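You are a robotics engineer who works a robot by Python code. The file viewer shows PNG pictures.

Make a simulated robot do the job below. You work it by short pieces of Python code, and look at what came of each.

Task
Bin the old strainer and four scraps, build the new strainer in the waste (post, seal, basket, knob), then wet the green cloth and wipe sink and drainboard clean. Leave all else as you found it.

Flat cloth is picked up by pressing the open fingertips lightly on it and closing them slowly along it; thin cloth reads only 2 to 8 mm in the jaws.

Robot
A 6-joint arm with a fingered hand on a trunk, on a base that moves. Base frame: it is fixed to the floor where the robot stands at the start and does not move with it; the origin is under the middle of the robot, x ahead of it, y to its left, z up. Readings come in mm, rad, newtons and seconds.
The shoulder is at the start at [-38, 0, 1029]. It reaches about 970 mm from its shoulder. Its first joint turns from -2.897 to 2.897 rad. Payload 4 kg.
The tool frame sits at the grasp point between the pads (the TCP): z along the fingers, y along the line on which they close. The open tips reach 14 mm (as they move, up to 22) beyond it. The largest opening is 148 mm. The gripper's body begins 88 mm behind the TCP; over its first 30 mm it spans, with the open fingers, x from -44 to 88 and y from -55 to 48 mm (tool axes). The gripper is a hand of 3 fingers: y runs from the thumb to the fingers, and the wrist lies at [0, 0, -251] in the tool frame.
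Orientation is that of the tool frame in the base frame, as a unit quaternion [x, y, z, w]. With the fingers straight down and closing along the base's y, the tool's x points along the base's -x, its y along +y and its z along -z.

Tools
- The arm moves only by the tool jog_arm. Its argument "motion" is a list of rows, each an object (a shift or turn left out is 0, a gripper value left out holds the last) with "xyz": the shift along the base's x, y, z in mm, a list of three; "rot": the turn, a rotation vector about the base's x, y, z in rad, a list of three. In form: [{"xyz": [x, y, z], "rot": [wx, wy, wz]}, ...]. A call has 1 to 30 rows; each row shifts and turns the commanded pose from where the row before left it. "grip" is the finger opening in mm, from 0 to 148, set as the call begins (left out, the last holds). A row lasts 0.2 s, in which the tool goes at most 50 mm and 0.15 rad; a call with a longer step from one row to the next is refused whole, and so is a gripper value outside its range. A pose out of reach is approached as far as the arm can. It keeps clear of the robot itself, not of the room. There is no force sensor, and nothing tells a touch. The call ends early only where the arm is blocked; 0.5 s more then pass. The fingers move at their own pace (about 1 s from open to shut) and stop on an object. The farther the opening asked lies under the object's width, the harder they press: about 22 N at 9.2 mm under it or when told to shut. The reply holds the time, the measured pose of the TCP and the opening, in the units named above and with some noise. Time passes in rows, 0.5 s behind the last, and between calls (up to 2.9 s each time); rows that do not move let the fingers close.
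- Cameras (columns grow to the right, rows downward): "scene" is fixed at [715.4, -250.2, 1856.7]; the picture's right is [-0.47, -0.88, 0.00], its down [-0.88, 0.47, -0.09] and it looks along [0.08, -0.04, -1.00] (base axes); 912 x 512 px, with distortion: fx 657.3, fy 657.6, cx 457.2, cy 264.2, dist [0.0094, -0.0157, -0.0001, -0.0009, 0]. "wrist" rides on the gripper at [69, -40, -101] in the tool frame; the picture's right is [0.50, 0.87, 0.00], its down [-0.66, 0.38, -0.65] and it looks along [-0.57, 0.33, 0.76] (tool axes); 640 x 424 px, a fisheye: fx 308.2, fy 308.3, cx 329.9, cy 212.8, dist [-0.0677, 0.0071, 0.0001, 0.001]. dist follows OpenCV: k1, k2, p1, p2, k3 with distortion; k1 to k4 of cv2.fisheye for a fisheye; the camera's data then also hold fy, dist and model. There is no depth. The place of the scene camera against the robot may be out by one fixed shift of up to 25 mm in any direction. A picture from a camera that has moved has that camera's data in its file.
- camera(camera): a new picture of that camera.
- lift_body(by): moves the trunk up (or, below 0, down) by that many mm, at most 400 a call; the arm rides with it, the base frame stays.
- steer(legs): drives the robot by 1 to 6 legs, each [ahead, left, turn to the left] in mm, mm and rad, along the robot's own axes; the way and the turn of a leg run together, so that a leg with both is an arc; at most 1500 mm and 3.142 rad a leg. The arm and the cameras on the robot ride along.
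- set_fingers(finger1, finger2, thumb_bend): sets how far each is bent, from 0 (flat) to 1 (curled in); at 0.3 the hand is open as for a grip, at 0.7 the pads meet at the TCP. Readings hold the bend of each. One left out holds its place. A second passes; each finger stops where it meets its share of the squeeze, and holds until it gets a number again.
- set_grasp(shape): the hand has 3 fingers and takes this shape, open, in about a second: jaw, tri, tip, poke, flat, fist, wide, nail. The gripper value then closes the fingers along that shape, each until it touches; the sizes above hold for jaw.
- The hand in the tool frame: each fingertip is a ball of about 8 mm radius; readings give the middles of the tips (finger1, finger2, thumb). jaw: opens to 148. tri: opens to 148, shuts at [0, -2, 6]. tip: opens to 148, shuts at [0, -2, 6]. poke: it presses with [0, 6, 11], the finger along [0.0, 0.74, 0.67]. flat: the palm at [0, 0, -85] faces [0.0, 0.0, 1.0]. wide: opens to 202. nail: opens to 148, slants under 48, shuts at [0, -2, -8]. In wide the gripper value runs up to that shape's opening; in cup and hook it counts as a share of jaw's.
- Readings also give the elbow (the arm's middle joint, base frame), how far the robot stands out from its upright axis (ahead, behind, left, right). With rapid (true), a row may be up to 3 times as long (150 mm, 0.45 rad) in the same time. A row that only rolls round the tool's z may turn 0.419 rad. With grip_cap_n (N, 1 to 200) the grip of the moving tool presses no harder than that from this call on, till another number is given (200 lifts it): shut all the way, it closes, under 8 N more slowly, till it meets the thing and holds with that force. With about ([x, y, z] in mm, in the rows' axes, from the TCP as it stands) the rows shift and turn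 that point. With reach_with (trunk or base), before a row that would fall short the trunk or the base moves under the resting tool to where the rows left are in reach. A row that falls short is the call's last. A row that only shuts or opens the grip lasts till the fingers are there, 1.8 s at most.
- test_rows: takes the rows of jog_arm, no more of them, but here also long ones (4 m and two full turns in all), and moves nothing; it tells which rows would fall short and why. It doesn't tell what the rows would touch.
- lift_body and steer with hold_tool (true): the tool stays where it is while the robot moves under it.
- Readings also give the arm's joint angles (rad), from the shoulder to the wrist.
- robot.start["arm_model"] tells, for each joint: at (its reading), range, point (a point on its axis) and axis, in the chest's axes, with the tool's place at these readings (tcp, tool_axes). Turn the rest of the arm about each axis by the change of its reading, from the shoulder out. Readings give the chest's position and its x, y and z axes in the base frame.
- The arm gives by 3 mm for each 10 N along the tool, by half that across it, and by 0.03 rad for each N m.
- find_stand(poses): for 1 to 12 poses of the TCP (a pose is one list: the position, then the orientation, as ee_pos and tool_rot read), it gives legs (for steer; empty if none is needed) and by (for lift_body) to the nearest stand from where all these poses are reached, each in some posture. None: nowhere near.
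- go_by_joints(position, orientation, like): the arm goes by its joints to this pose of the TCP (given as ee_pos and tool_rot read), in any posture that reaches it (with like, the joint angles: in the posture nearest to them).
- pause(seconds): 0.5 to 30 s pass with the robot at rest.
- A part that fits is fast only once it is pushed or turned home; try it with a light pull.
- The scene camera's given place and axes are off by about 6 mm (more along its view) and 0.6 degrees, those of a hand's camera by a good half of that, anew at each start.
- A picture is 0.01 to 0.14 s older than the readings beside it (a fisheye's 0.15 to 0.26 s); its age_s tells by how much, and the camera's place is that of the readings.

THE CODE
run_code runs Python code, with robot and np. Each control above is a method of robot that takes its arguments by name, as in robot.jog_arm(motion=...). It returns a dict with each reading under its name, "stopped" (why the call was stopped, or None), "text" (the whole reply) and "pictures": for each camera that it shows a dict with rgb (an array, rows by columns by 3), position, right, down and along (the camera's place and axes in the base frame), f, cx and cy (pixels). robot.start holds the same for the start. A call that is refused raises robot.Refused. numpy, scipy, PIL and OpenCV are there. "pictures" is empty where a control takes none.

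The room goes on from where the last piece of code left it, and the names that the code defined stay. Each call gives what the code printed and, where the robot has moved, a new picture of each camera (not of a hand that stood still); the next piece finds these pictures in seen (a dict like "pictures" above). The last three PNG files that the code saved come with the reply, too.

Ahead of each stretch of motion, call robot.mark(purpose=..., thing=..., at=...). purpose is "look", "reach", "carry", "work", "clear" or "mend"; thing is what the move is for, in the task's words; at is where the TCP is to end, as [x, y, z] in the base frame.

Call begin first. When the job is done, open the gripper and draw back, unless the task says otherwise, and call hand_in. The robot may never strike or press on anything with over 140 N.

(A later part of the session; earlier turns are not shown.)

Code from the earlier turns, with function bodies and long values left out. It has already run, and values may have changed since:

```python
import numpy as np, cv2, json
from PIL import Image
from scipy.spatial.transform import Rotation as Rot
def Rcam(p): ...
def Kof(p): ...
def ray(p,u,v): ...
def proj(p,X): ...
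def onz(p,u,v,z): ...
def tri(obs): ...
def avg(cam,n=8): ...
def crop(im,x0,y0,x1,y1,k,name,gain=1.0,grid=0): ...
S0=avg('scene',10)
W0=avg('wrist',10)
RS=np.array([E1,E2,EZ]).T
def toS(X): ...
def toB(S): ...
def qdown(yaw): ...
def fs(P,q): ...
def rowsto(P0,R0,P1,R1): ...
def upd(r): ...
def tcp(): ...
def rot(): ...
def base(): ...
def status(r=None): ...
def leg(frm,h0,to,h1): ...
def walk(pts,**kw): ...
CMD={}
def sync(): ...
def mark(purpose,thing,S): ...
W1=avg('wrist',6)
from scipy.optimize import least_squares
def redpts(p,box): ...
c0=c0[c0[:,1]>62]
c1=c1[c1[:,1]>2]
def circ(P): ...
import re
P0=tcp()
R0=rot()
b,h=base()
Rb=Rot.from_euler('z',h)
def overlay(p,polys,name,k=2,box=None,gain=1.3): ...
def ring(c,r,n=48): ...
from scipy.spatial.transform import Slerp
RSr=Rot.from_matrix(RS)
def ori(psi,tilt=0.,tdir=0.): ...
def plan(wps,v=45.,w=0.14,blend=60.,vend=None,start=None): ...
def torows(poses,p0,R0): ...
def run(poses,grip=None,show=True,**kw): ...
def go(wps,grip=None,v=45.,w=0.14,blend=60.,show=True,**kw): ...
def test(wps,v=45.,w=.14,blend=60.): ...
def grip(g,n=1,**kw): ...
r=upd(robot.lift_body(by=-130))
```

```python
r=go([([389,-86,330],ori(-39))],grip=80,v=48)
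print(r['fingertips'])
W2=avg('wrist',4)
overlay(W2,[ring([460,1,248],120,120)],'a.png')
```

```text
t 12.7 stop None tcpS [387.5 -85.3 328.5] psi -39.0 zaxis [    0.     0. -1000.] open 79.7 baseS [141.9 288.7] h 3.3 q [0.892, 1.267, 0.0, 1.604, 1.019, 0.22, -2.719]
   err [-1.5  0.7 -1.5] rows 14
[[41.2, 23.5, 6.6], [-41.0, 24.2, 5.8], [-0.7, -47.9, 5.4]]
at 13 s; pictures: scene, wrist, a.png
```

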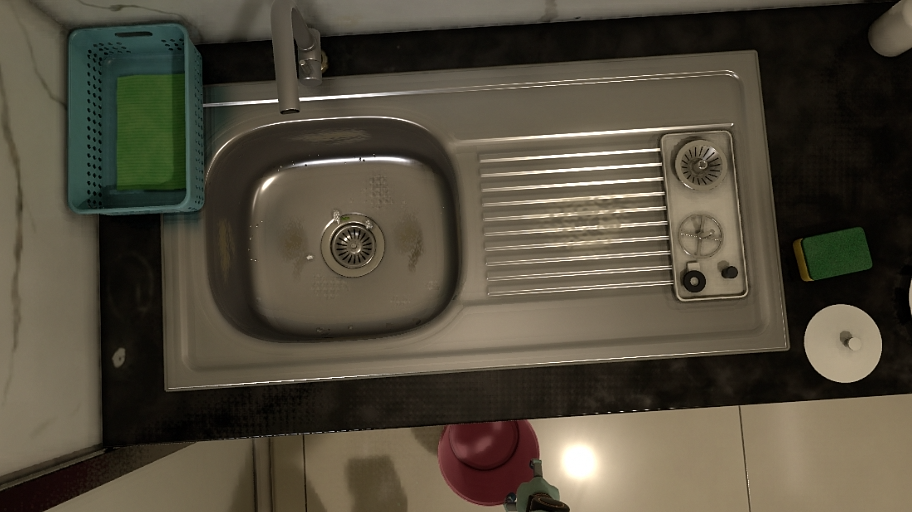

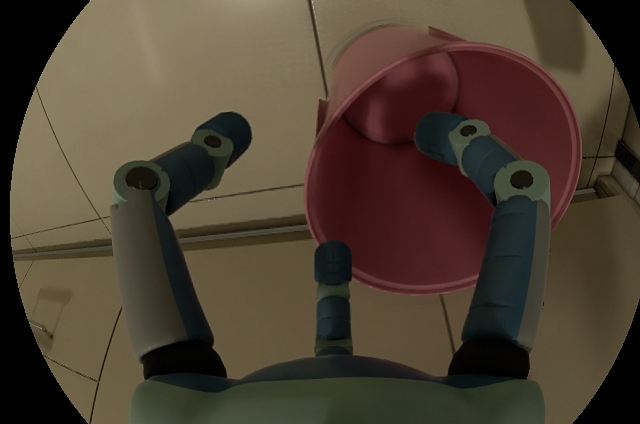

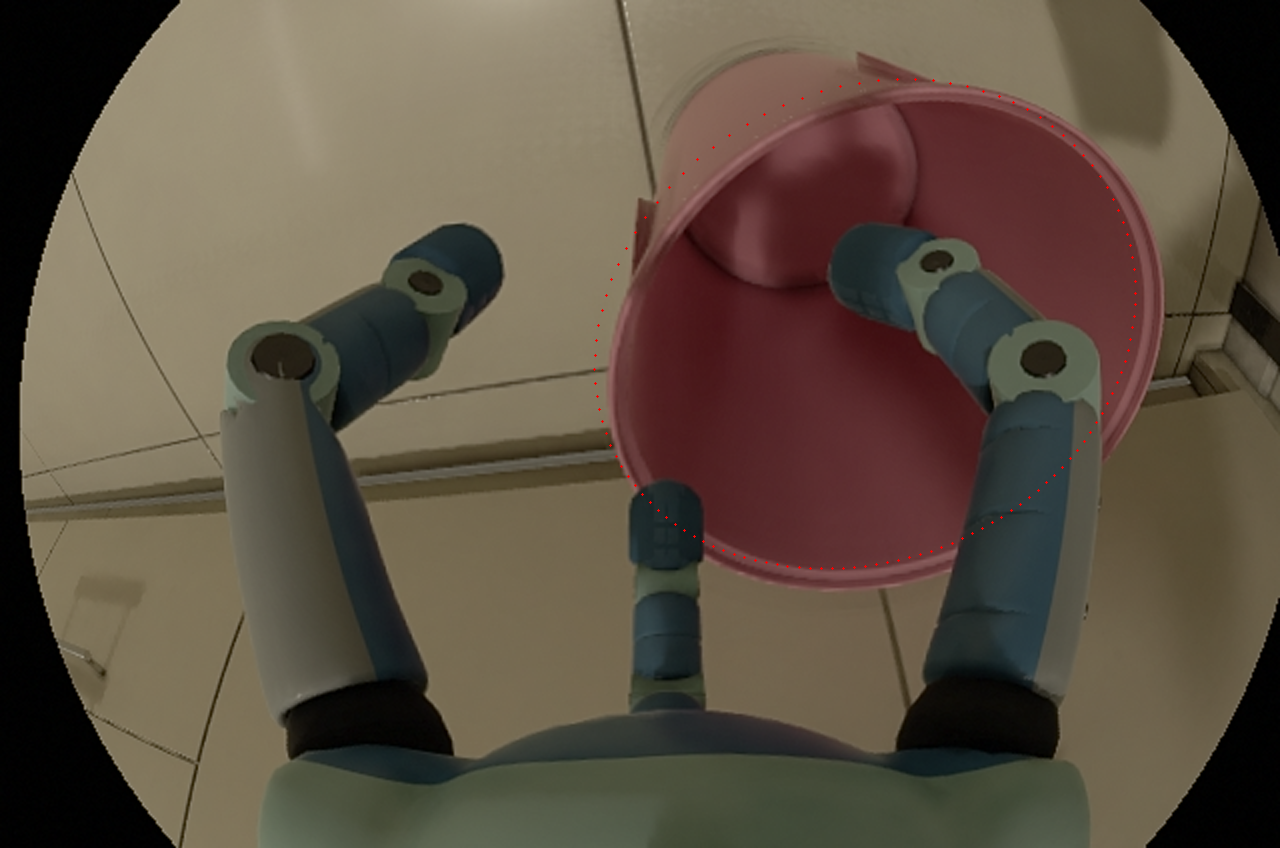

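```python
crop(W2['rgb'],290,10,590,200,5,'a.png',1.5,20)
pts2=np.array([(608,380),(615,322),(633,280),(670,218),(720,168),(790,121),(860,92),(950,85),(1020,103),(1090,145),(1140,208),(1163,290),(1156,370),(1120,450),(920,580),(830,590),(750,575),(622,450)])/2-.25
def res(x):
    out=[]
    for p,c,wt in ((W0,c0[::6],.3),(W1,c1[::6],.3),(W2,pts2,1)):
        P=toS([onz(p,*q,x[2]) for q in c]); out+=list(wt*(np.hypot(P[:,0]-x[0],P[:,1]-x[1])-x[3]))
    return out
s_=least_squares(res,[460,1,248,120]);print(s_.x,np.array(s_.fun)[-18:])
for z in (235,245,255): print(z,circ(toS([onz(W2,*q,z) for q in pts2])))
for q in [(429,27),(319,100)]:
    print([toS(onz(W2,*q,z)) for z in (100,150,200)])
overlay(W2,[ring(s_.x[:3],s_.x[3],120),ring([s_.x[0],s_.x[1],0],92,120)],'b.png')
```

```text
[455.8   3.6 268.6 116.8] [-1.3  0.  -0.2  0.6  0.5  0.8  1.6  1.1 -0.2 -0.7 -0.3  0.8  3.2  5.8
 -1.1 -2.2 -3.7 -3.6]
235 (array([485.4,  21.9]), np.float64(141.36952270595327), np.float64(1.9971549977030978))
245 (array([476.3,  17. ]), np.float64(134.0711477598567), np.float64(1.8940494221894455))
255 (array([467.3,  12.2]), np.float64(126.77277281374994), np.float64(1.7909438466751646))
[array([350.4,  28.3, 100. ]), array([344.3,  13. , 150. ]), array([338.1,  -2.4, 200. ])]
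[array([ 426.1, -103. ,  100. ]), array([408.4, -98.4, 150. ]), array([390.8, -93.7, 200. ])]
at 13 s; pictures: a.png, b.png
```

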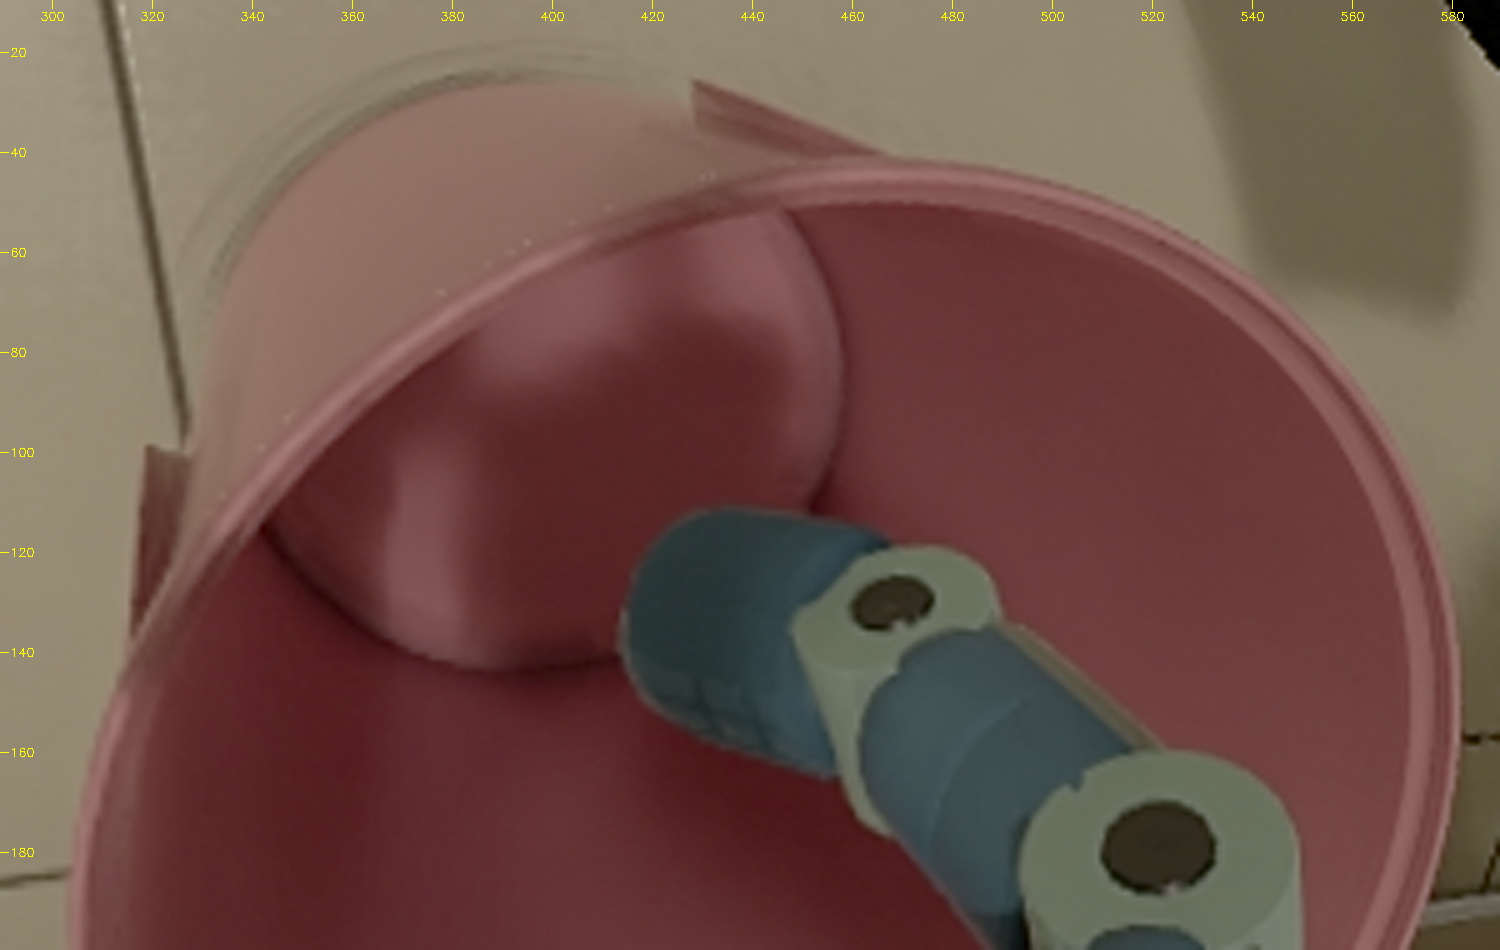

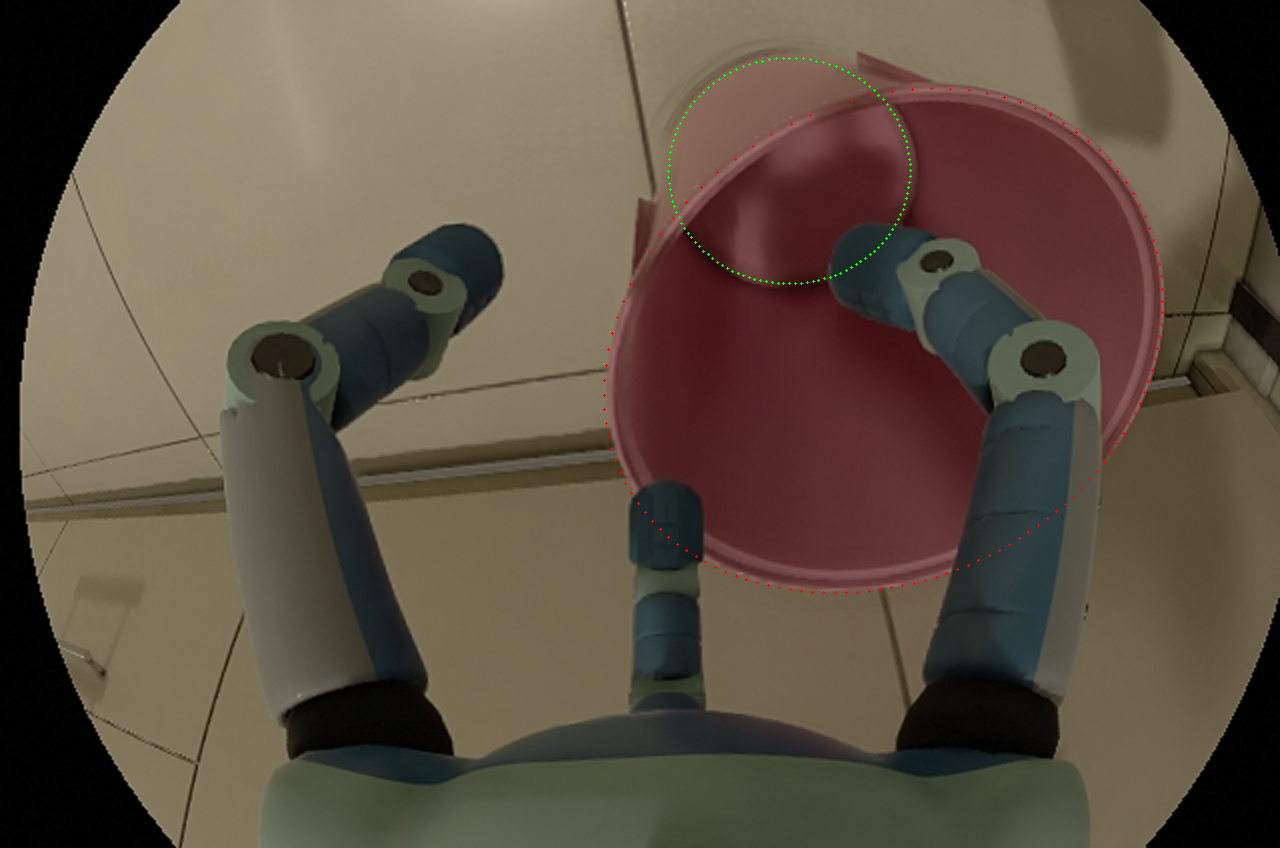

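```python
BIN0=np.array([456,4.])
mark('reach','bin (it blocks the stand at the sink)',[365,-53,232])
r=go([([367,-52,295],ori(-58),30),([365,-53,232],None,25)],blend=15)
r=grip(0)
```

```text
t 14.4 stop None tcpS [362.7 -52.5 231.8] psi -57.9 zaxis [    1.     2. -1000.] open 79.7 baseS [141.9 288.7] h 3.3 q [0.846, 1.501, 0.0, 1.47, 1.517, 0.18, -2.854]
   err [-2.3  0.5 -0.2] rows 6
open 0.1 [[6.8, 5.5, 4.6], [-6.0, 6.4, 6.2], [-0.7, -8.0, 6.1]] [0.7, 0.7, 0.7] None
at 17 s; pictures: scene, wrist
```

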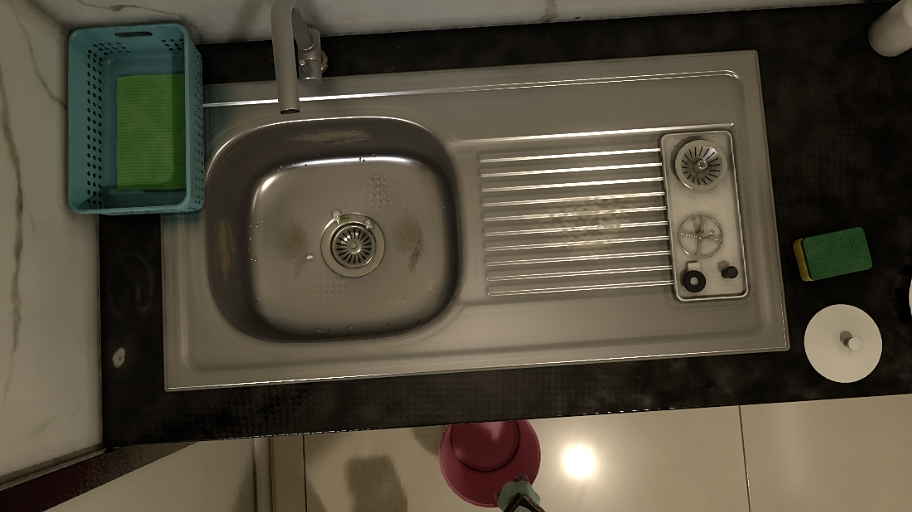

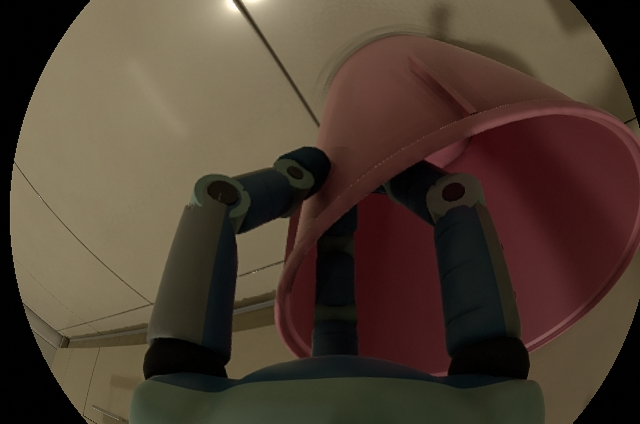

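```python
def binpath(c,dpsi,z):
    az=np.radians(-148+dpsi); return ([c[0]+108*np.cos(az),c[1]+108*np.sin(az),z],ori(-58+dpsi))
wps=[([360,-56,240],None,12),binpath((330,-115),-14,241),binpath((170,-190),-32,241),binpath((10,-200),-48,241),binpath((-110,-170),-60,241)]
wps.append((list(np.array(wps[-1][0])-[0,0,9]),None,12))
ps=plan(wps,v=30,blend=70)
tx=robot.test_rows(motion=torows(ps,CMD['p'],CMD['R']))['text'];print(len(ps),tx)
if tx.startswith('every'):
    mark('carry','bin (parked aside for the job)',wps[-1][0])
    run(ps)
```

```text
23 every row is in reach
fingertips at the last pose, as now bent (base frame): [[-227.0, -24.0, 226.0], [-236.0, -32.0, 225.0], [-241.0, -17.0, 225.0]]
t 22.2 stop None tcpS [-206.8 -118.5  231.5] psi -117.9 zaxis [    1.    -1. -1000.] open 0.0 baseS [141.9 288.7] h 3.3 q [2.131, 1.887, 0.0, 1.037, 0.546, 0.4, -2.11]
   err [-1.5  0.8 -0.5] rows 23
at 22 s; pictures: scene, wrist
```

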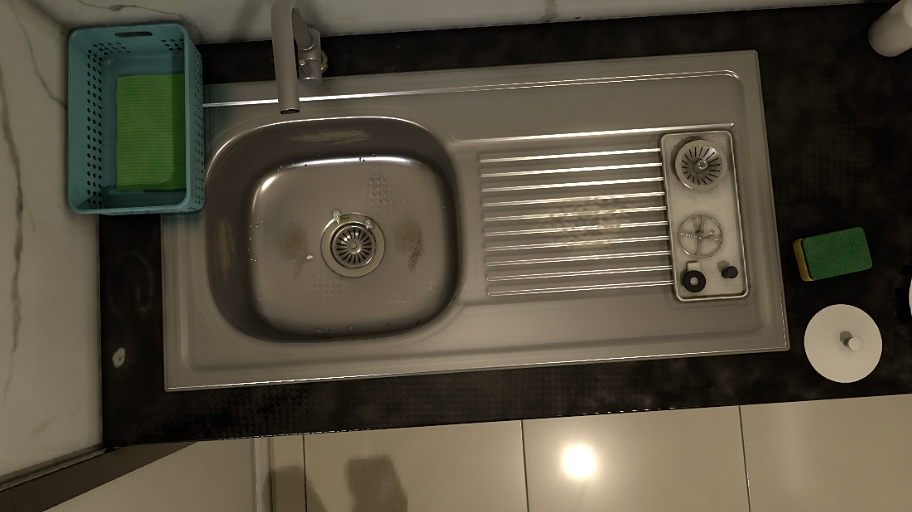

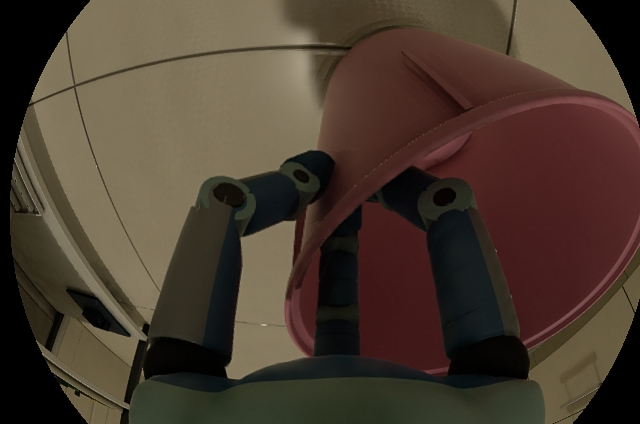

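```python
mark('clear','bin',[-170,-140,450])
grip(70)
p=toS(CMD['p'])
r=go([(p+[0,0,80],None,35),([-170,-140,450],ori(-115))],blend=30)
W3=avg('wrist',4)
overlay(W3,[ring([-110,-170,269],117,120)],'a.png')
```

```text
open 69.8 [[36.3, 21.7, 5.8], [-37.4, 21.9, 6.4], [0.2, -43.4, 6.3]] [0.51, 0.51, 0.51] None
t 25.5 stop None tcpS [-168.2 -137.8  449.3] psi -114.9 zaxis [    1.     1. -1000.] open 69.8 baseS [141.9 288.7] h 3.3 q [2.136, 1.29, 0.0, 1.627, 0.532, 0.405, -2.154]
   err [ 1.8  2.2 -0.7] rows 7
at 25 s; pictures: scene, wrist, a.png
```

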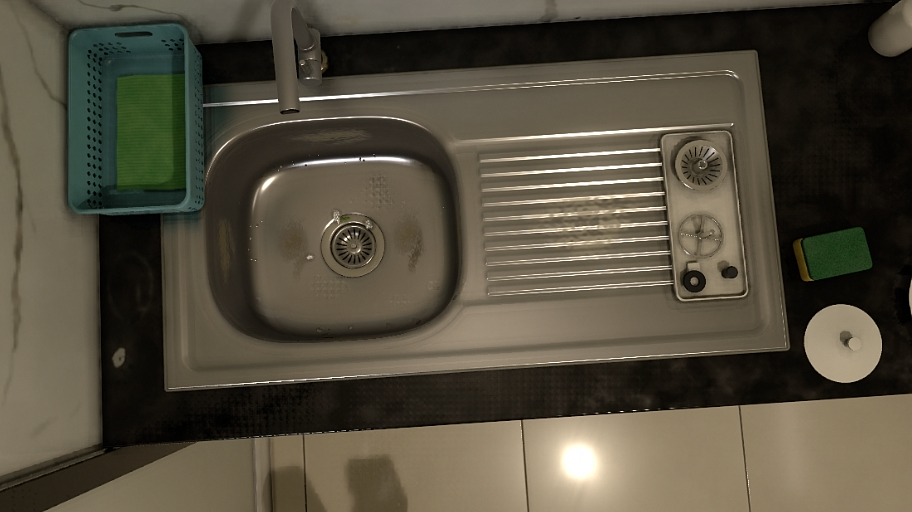

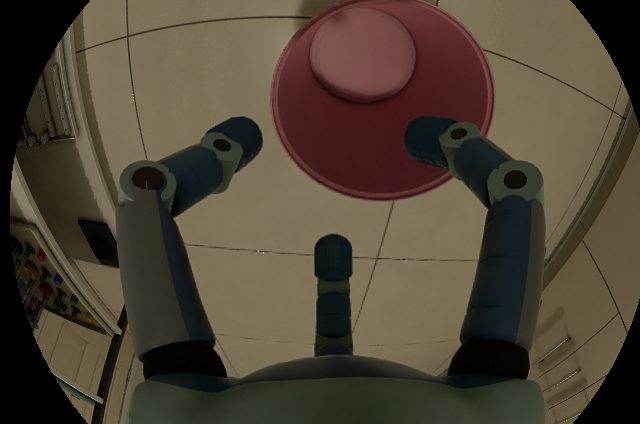

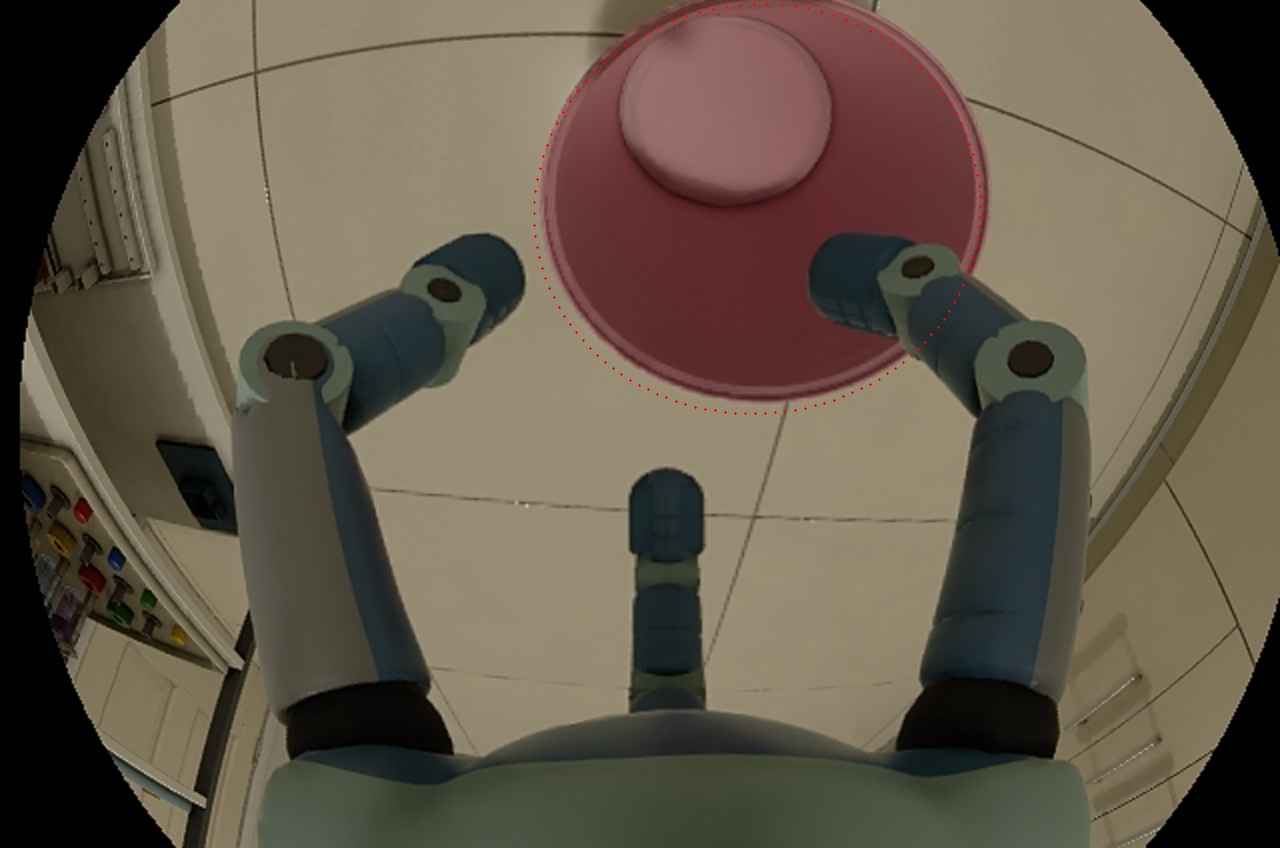

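```python
c3=redpts(W3,(260,0,500,210)); c3=c3[(c3[:,1]>3)&~((c3[:,0]>395)&(c3[:,1]>105)&(c3[:,1]<182))]
print(circ(toS([onz(W3,*q,269) for q in c3])))
mark('reach','old strainer',[900,235,880])
r=upd(robot.lift_body(by=130)); sync()
r=walk([(390,215,0)])
```

```text
(array([-106.7, -160.6]), np.float64(116.69744308933419), np.float64(0.38134740221963254))
t 29.7 stop None tcpS [  54.7 -194.9  579.3] psi -118.2 zaxis [    4.     1. -1000.] open 69.8 baseS [385.8 215.7] h 0.1 q [2.129, 1.262, 0.0, 1.651, 0.463, 0.365, -2.08]
at 30 s; pictures: scene, wrist
```

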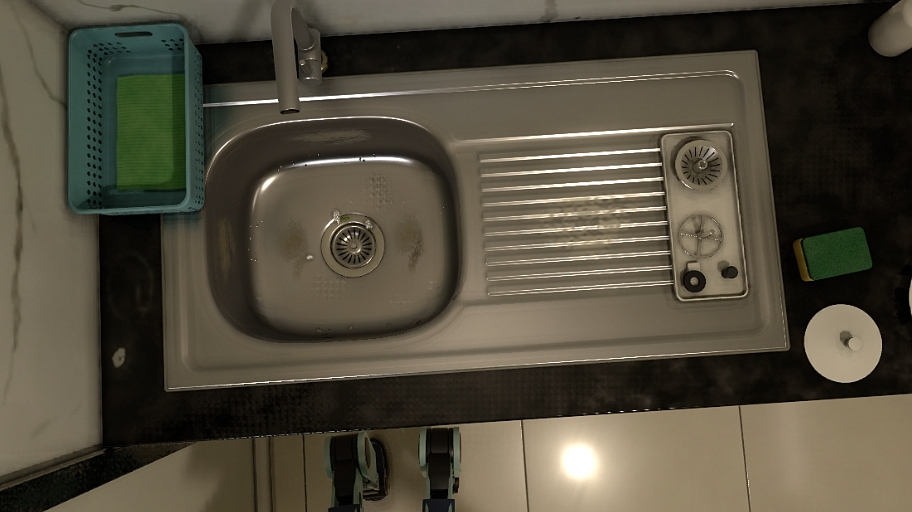

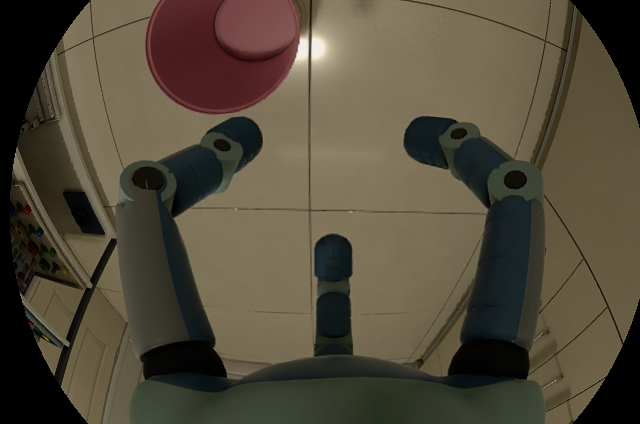

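```python
BIN=np.array([-107,-161.])
wps=[([300,-250,830],ori(-95)),([560,-120,970],ori(-60,10)),([820,170,950],ori(-30,25))]
test(wps,v=48,blend=150)
r=go(wps,v=48,blend=150,grip=100)
W4=avg('wrist',6)
crop(W4['rgb'],0,0,640,424,2.5,'a.png',1.4,20)
```

```text
23 every row is in reach
t 34.7 stop None tcpS [818.9 171.4 946.7] psi -27.4 zaxis [ 420.   -2. -907.] open 98.3 baseS [386.3 215.6] h 0.1 q [0.134, -0.033, 0.0, 2.204, 0.209, 0.361, -1.354]
   err [-1.1  1.4 -3.3] rows 23
at 35 s; pictures: scene, wrist, a.png
```

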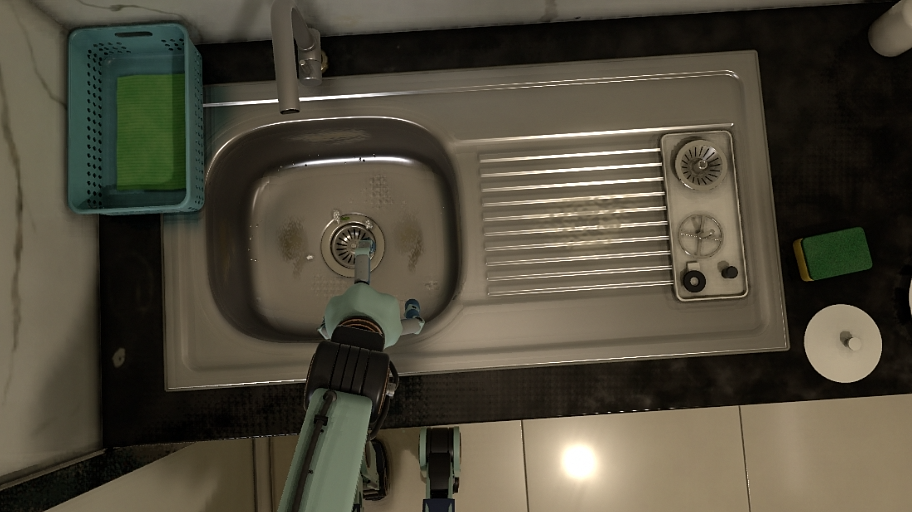

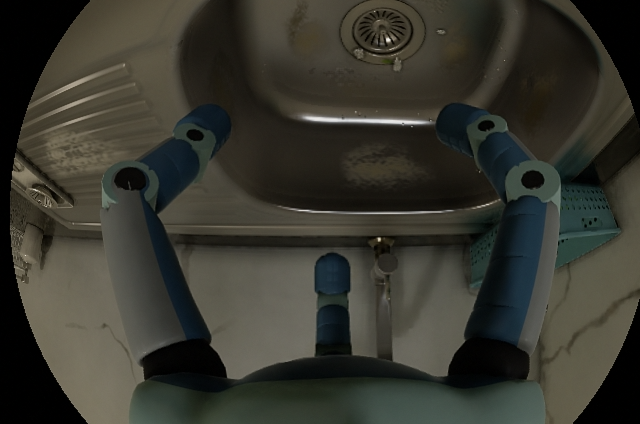

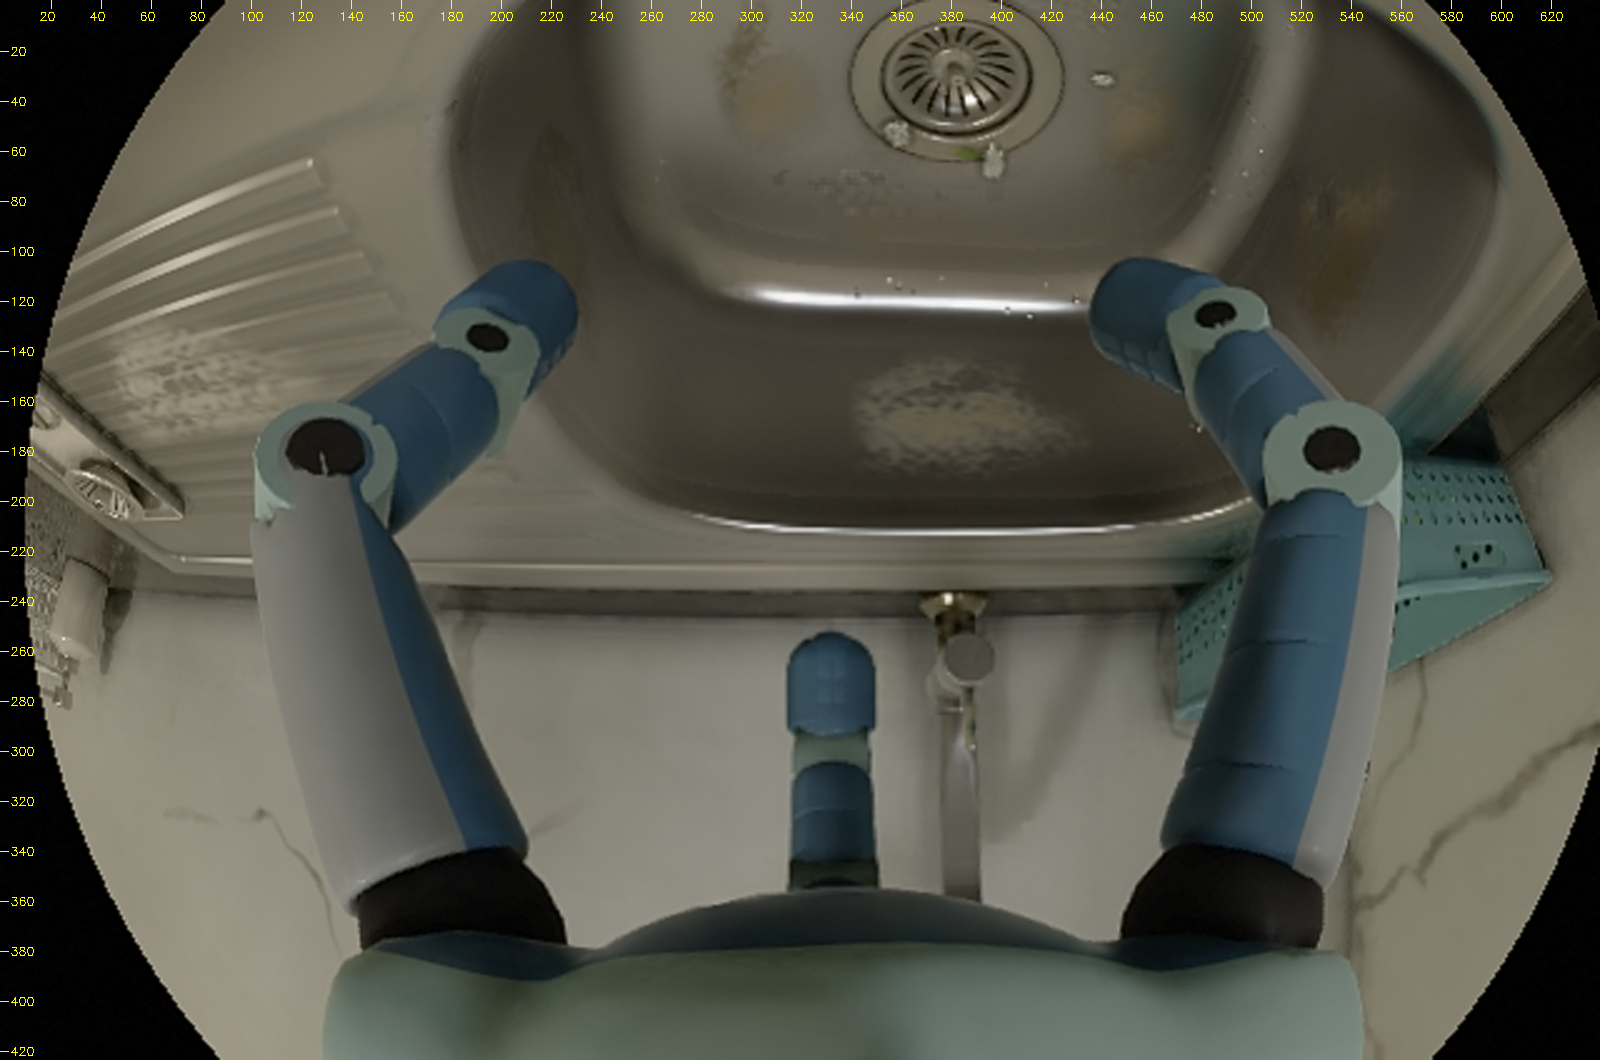

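```python
crop(W4['rgb'],325,0,465,85,10,'a.png',1.3,10)
crop(S0['rgb'],295,200,395,285,14,'b.png',1.3,10)
t1=np.clip(255*(W4['rgb'][225:365,350:420]/255)**(1/1.5),0,255)
crop(W4['rgb'],350,225,420,365,8,'t1.png',1.5,10); crop(S0['rgb'],260,0,340,125,9,'t2.png',1.4,10)
def hcat(names,out):
    ims=[np.array(Image.open(n)) for n in names];H=max(i.shape[0] for i in ims)
    Image.fromarray(np.hstack([np.pad(i,((0,H-i.shape[0]),(0,4),(0,0))) for i in ims])).save(out)
hcat(['t1.png','t2.png'],'c.png')
import os
for n in ('t1.png','t2.png'): os.remove(n)
```

```text
at 35 s; pictures: a.png, b.png, c.png
```

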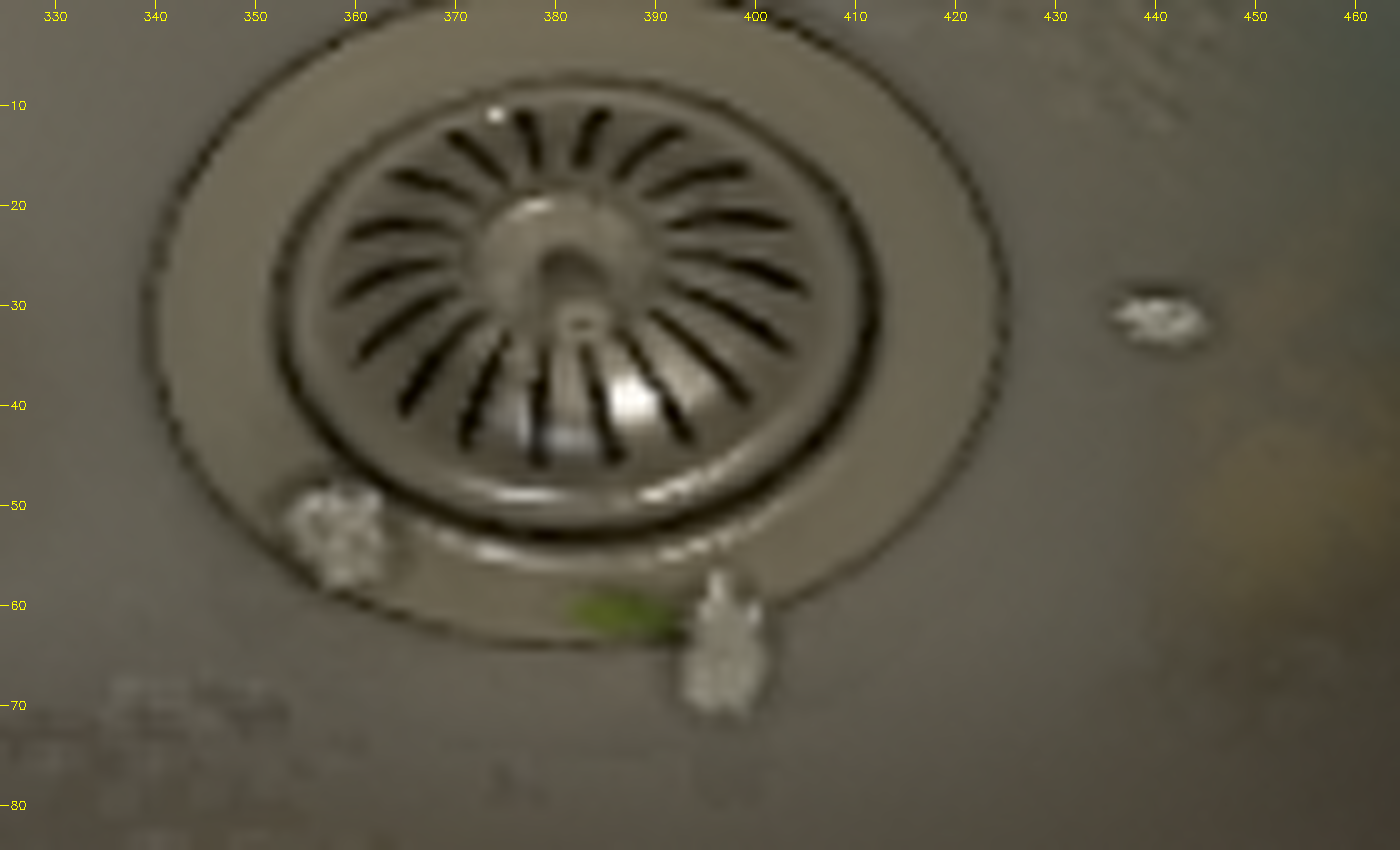

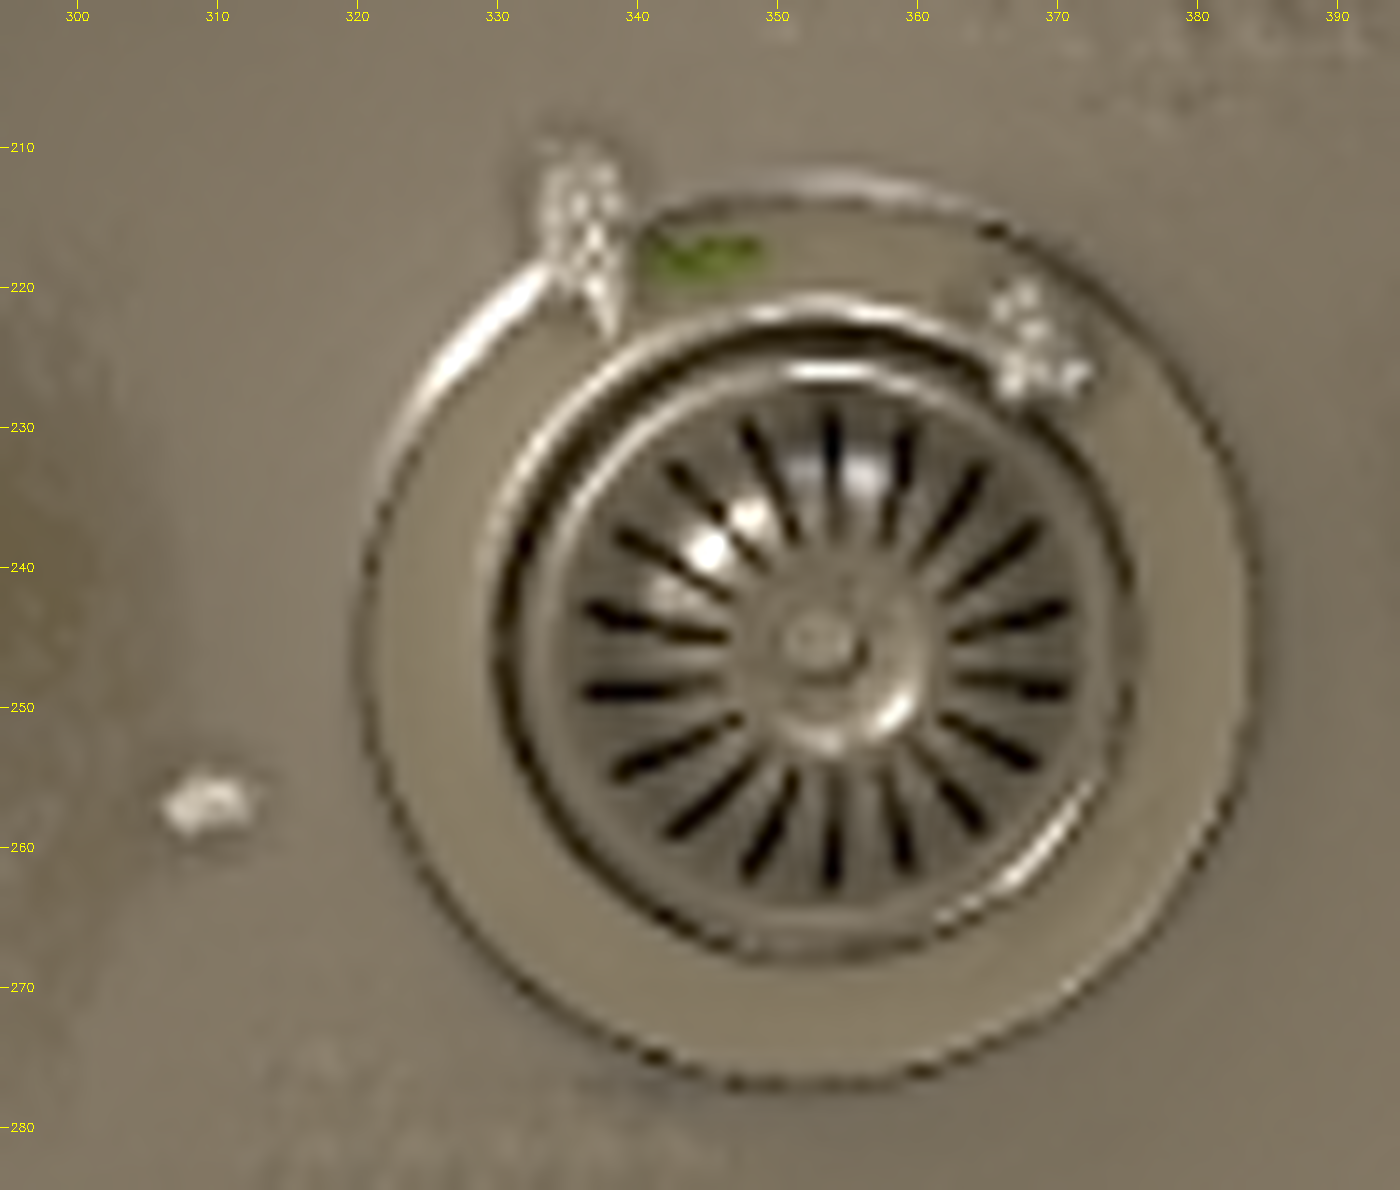

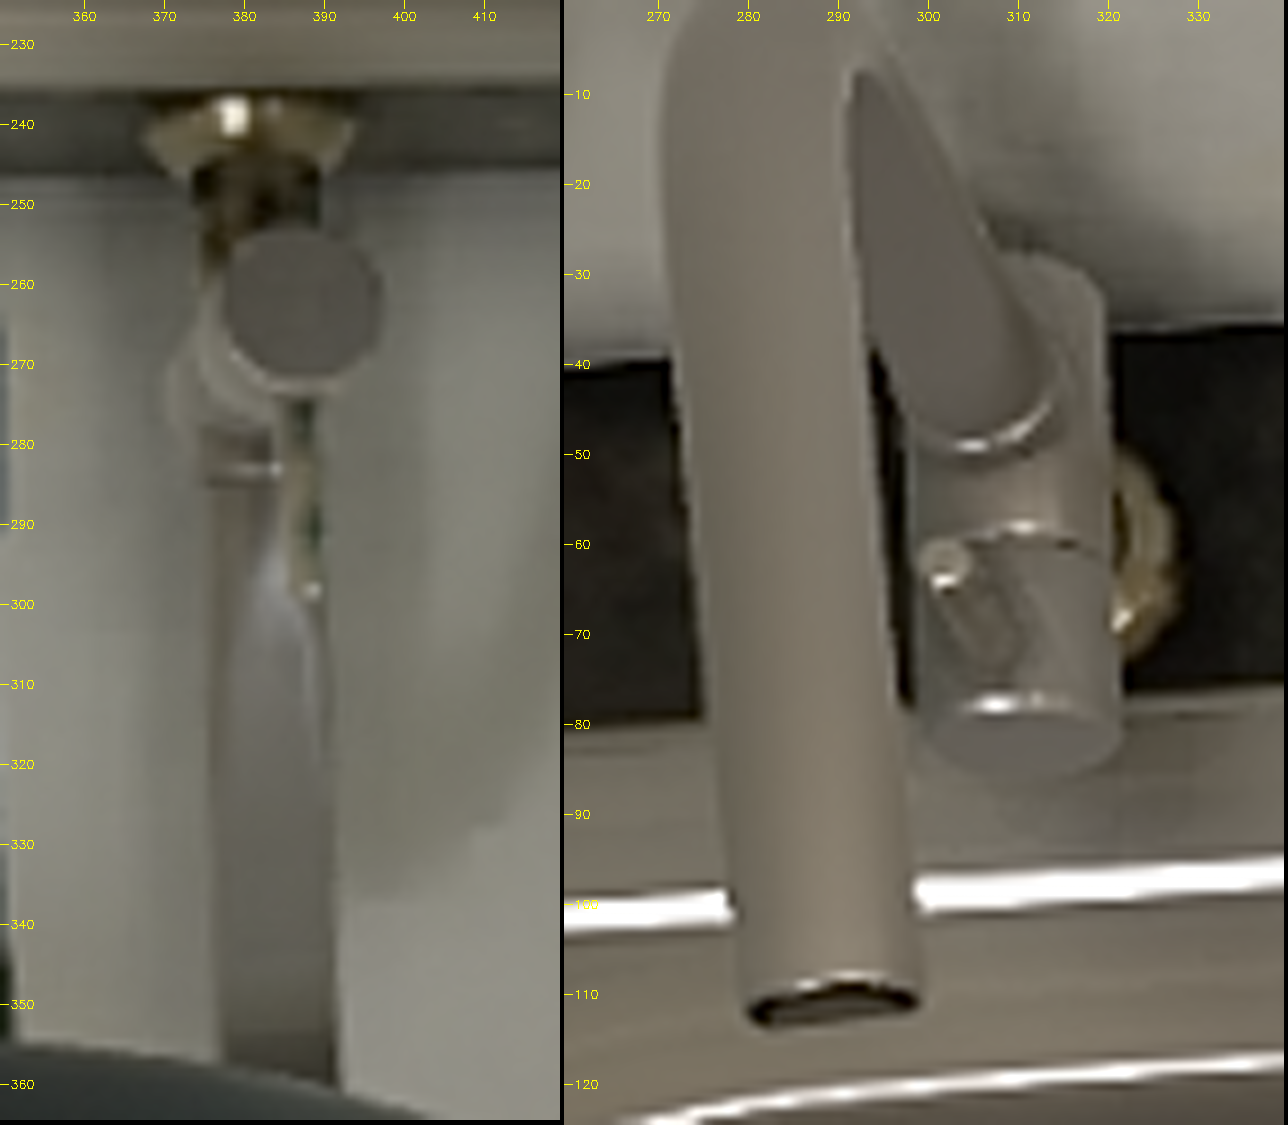

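```python
VIEWS={'S0':S0,'W0':W0,'W1':W1,'W2':W2,'W3':W3,'W4':W4}
OBS={'FR':{'S0':(789.5,350),'W0':(51.2,104.5),'W1':(29.3,123.5)},
'BR':{'S0':(757,50),'W0':(23.7,229),'W1':(52,266)},
'seal':{'S0':(694.2,281),'W0':(78.7,199),'W1':(72,202.5)},
'knobtop':{'S0':(731.5,272),'W0':(57,185),'W1':(51.8,197.3)},
'posttop':{'S0':(712,232),'W0':(57,224),'W1':(59,234.3)},
'oldtop':{'S0':(353,245.2),'W4':(382.5,32)},
'flange':{'S0':(352.3,245.5),'W4':(382.2,31.3)},
's_left':{'S0':(309.3,257),'W4':(440.5,31.3)},
's_green':{'S0':(344.7,218),'W4':(386.5,60.8)},
's_right':{'S0':(368.3,224.3),'W4':(358.3,52.8)},
's_big':{'S0':(336,215.5),'W4':(396.8,65)},
'lever':{'S0':(301.8,62),'W4':(388,298.5)},
'tapface':{'S0':(310.5,81),'W4':(387.3,262)},
'rib1':{'S0':(488.5,294),'W4':(125,64.5)},
}
CAL=np.zeros(12)
def fix(p,cal=None):
    cal=CAL if cal is None else cal
    c=cal[:6] if p['model']!='fisheye' else cal[6:]
    R=Rcam(p); q=dict(p); q['position']=p['position']+R@c[:3]
    R2=R@Rot.from_rotvec(c[3:]/1000).as_matrix(); q['right'],q['down'],q['along']=R2.T
    return q
PTS={}
def ba(verbose=True):
    global CAL
    names=[n for n in OBS if len(OBS[n])>1]; vs=[v for v in VIEWS if v[0]=='W']
    X0=np.array([tri([(fix(VIEWS[v]),*uv[:2]) for v,uv in OBS[n].items()])[0] for n in names])
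    def f(x,ret=False):
        cal=x[:12];X=x[12:12+3*len(names)].reshape(-1,3);dv=x[12+3*len(names):].reshape(-1,6)
        F={v:fix(p,cal) for v,p in VIEWS.items()}
        for v,d in zip(vs,dv): F[v]=fix(F[v],np.r_[np.zeros(6),d])
        out=[];det={}
        for n,Xi in zip(names,X):
            for v,uv in OBS[n].items():
                e=(proj(F[v],Xi)[0]-uv[:2]); det[n,v]=e; out+=list(e/(uv[2] if len(uv)>2 else .6))
        out+=list(cal/np.array([15,15,18,8,8,8,2.5,2.5,2.5,4.5,4.5,4.5]))+list((dv/np.array([.3,.3,.3,1,1,1])).ravel())
        return det if ret else np.array(out)
    s=least_squares(f,np.r_[CAL,X0.ravel(),np.zeros(6*len(vs))],loss='soft_l1',f_scale=2)
    CAL=s.x[:12]; det=f(s.x,True); C=np.linalg.inv(s.jac.T@s.jac); sd=np.sqrt(np.diag(C))
    for i,(n,Xi) in enumerate(zip(names,s.x[12:12+3*len(names)].reshape(-1,3))):
        PTS[n]=toS(Xi)
        if verbose: print(n,PTS[n],'sd',sd[12+3*i:15+3*i],{v:round(float(np.linalg.norm(e)),1) for (m,v),e in det.items() if m==n})
    print('CAL',CAL,'sd',sd[:12])
ba()
for z in (1000,1050,1100,1150): print(z,toS(onz(fix(S0),289.5,111,z)))
```

```text
FR [ 695.6 -445.2  833.1] sd [3.2 2.9 4.9] {'S0': 0.1, 'W0': 0.3, 'W1': 0.3}
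BR [1173.3 -446.9  832.5] sd [3.6 4.3 6. ] {'S0': 0.1, 'W0': 0.4, 'W1': 0.5}
seal [ 810.  -306.8  841.2] sd [3.  2.5 4.6] {'S0': 0.3, 'W0': 0.3, 'W1': 0.4}
knobtop [ 819.7 -361.6  849.6] sd [3.1 2.7 4.7] {'S0': 0.1, 'W0': 0.2, 'W1': 0.3}
posttop [ 879.1 -325.5  878.8] sd [3.  2.7 4.6] {'S0': 0.3, 'W0': 1.2, 'W1': 0.9}
oldtop [926.4 242.7 632.1] sd [3.9 3.1 7.2] {'S0': 0.2, 'W4': 0.1}
flange [926.3 243.1 630.1] sd [3.9 3.1 7.3] {'S0': 0.5, 'W4': 0.3}
s_left [908.8 322.9 638.1] sd [4.1 3.5 6.9] {'S0': 0.1, 'W4': 0.1}
s_green [977.8 254.5 635.1] sd [4.1 3.2 6.7] {'S0': 0.2, 'W4': 0.1}
s_right [962.6 211.1 639.2] sd [3.8 3.1 6.7] {'S0': 0.1, 'W4': 0.1}
s_big [983.1 270.4 637.1] sd [4.2 3.2 6.6] {'S0': 0.1, 'W4': 0.1}
lever [1150.2  257.5  942.2] sd [3.7 3.1 3.5] {'S0': 0.0, 'W4': 0.0}
tapface [1143.4  257.4  887.4] sd [3.7 3.1 3.7] {'S0': 0.2, 'W4': 0.2}
rib1 [811.3  10.  830.9] sd [2.4 2.8 3.6] {'S0': 0.4, 'W4': 0.2}
CAL [-4.1 -7.6 12.9  3.6  9.4  0.7  0.6  0.3 -1.7  0.2  0.5  1.3] sd [6.  6.3 5.5 6.  5.  4.5 2.4 2.4 2.4 4.2 4.  3.9]
1000 [1059.8  264.5 1000. ]
1050 [1042.3  253.  1050. ]
1100 [1024.8  241.6 1100. ]
1150 [1007.3  230.1 1150. ]
at 35 s; pictures: none, as the robot has not moved
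```

```python
mark('reach','scrap',[950,245,730])
r=go([([915,235,850],ori(-30,5)),([950,245,730],ori(-30),35)],grip=100,blend=60)
W5=avg('wrist',8); VIEWS['W5']=W5
crop(W5['rgb'],200,20,500,190,5,'a.png',1.4,10)
```

```text
t 36.9 stop None tcpS [947.9 244.4 731.9] psi -29.9 zaxis [   -0.    -4. -1000.] open 98.3 baseS [386.3 215.6] h 0.1 q [-0.049, 0.791, 0.0, 1.403, -0.017, 0.761, -0.988]
   err [-2.1 -0.6  1.9] rows 8
at 37 s; pictures: scene, wrist, a.png
```

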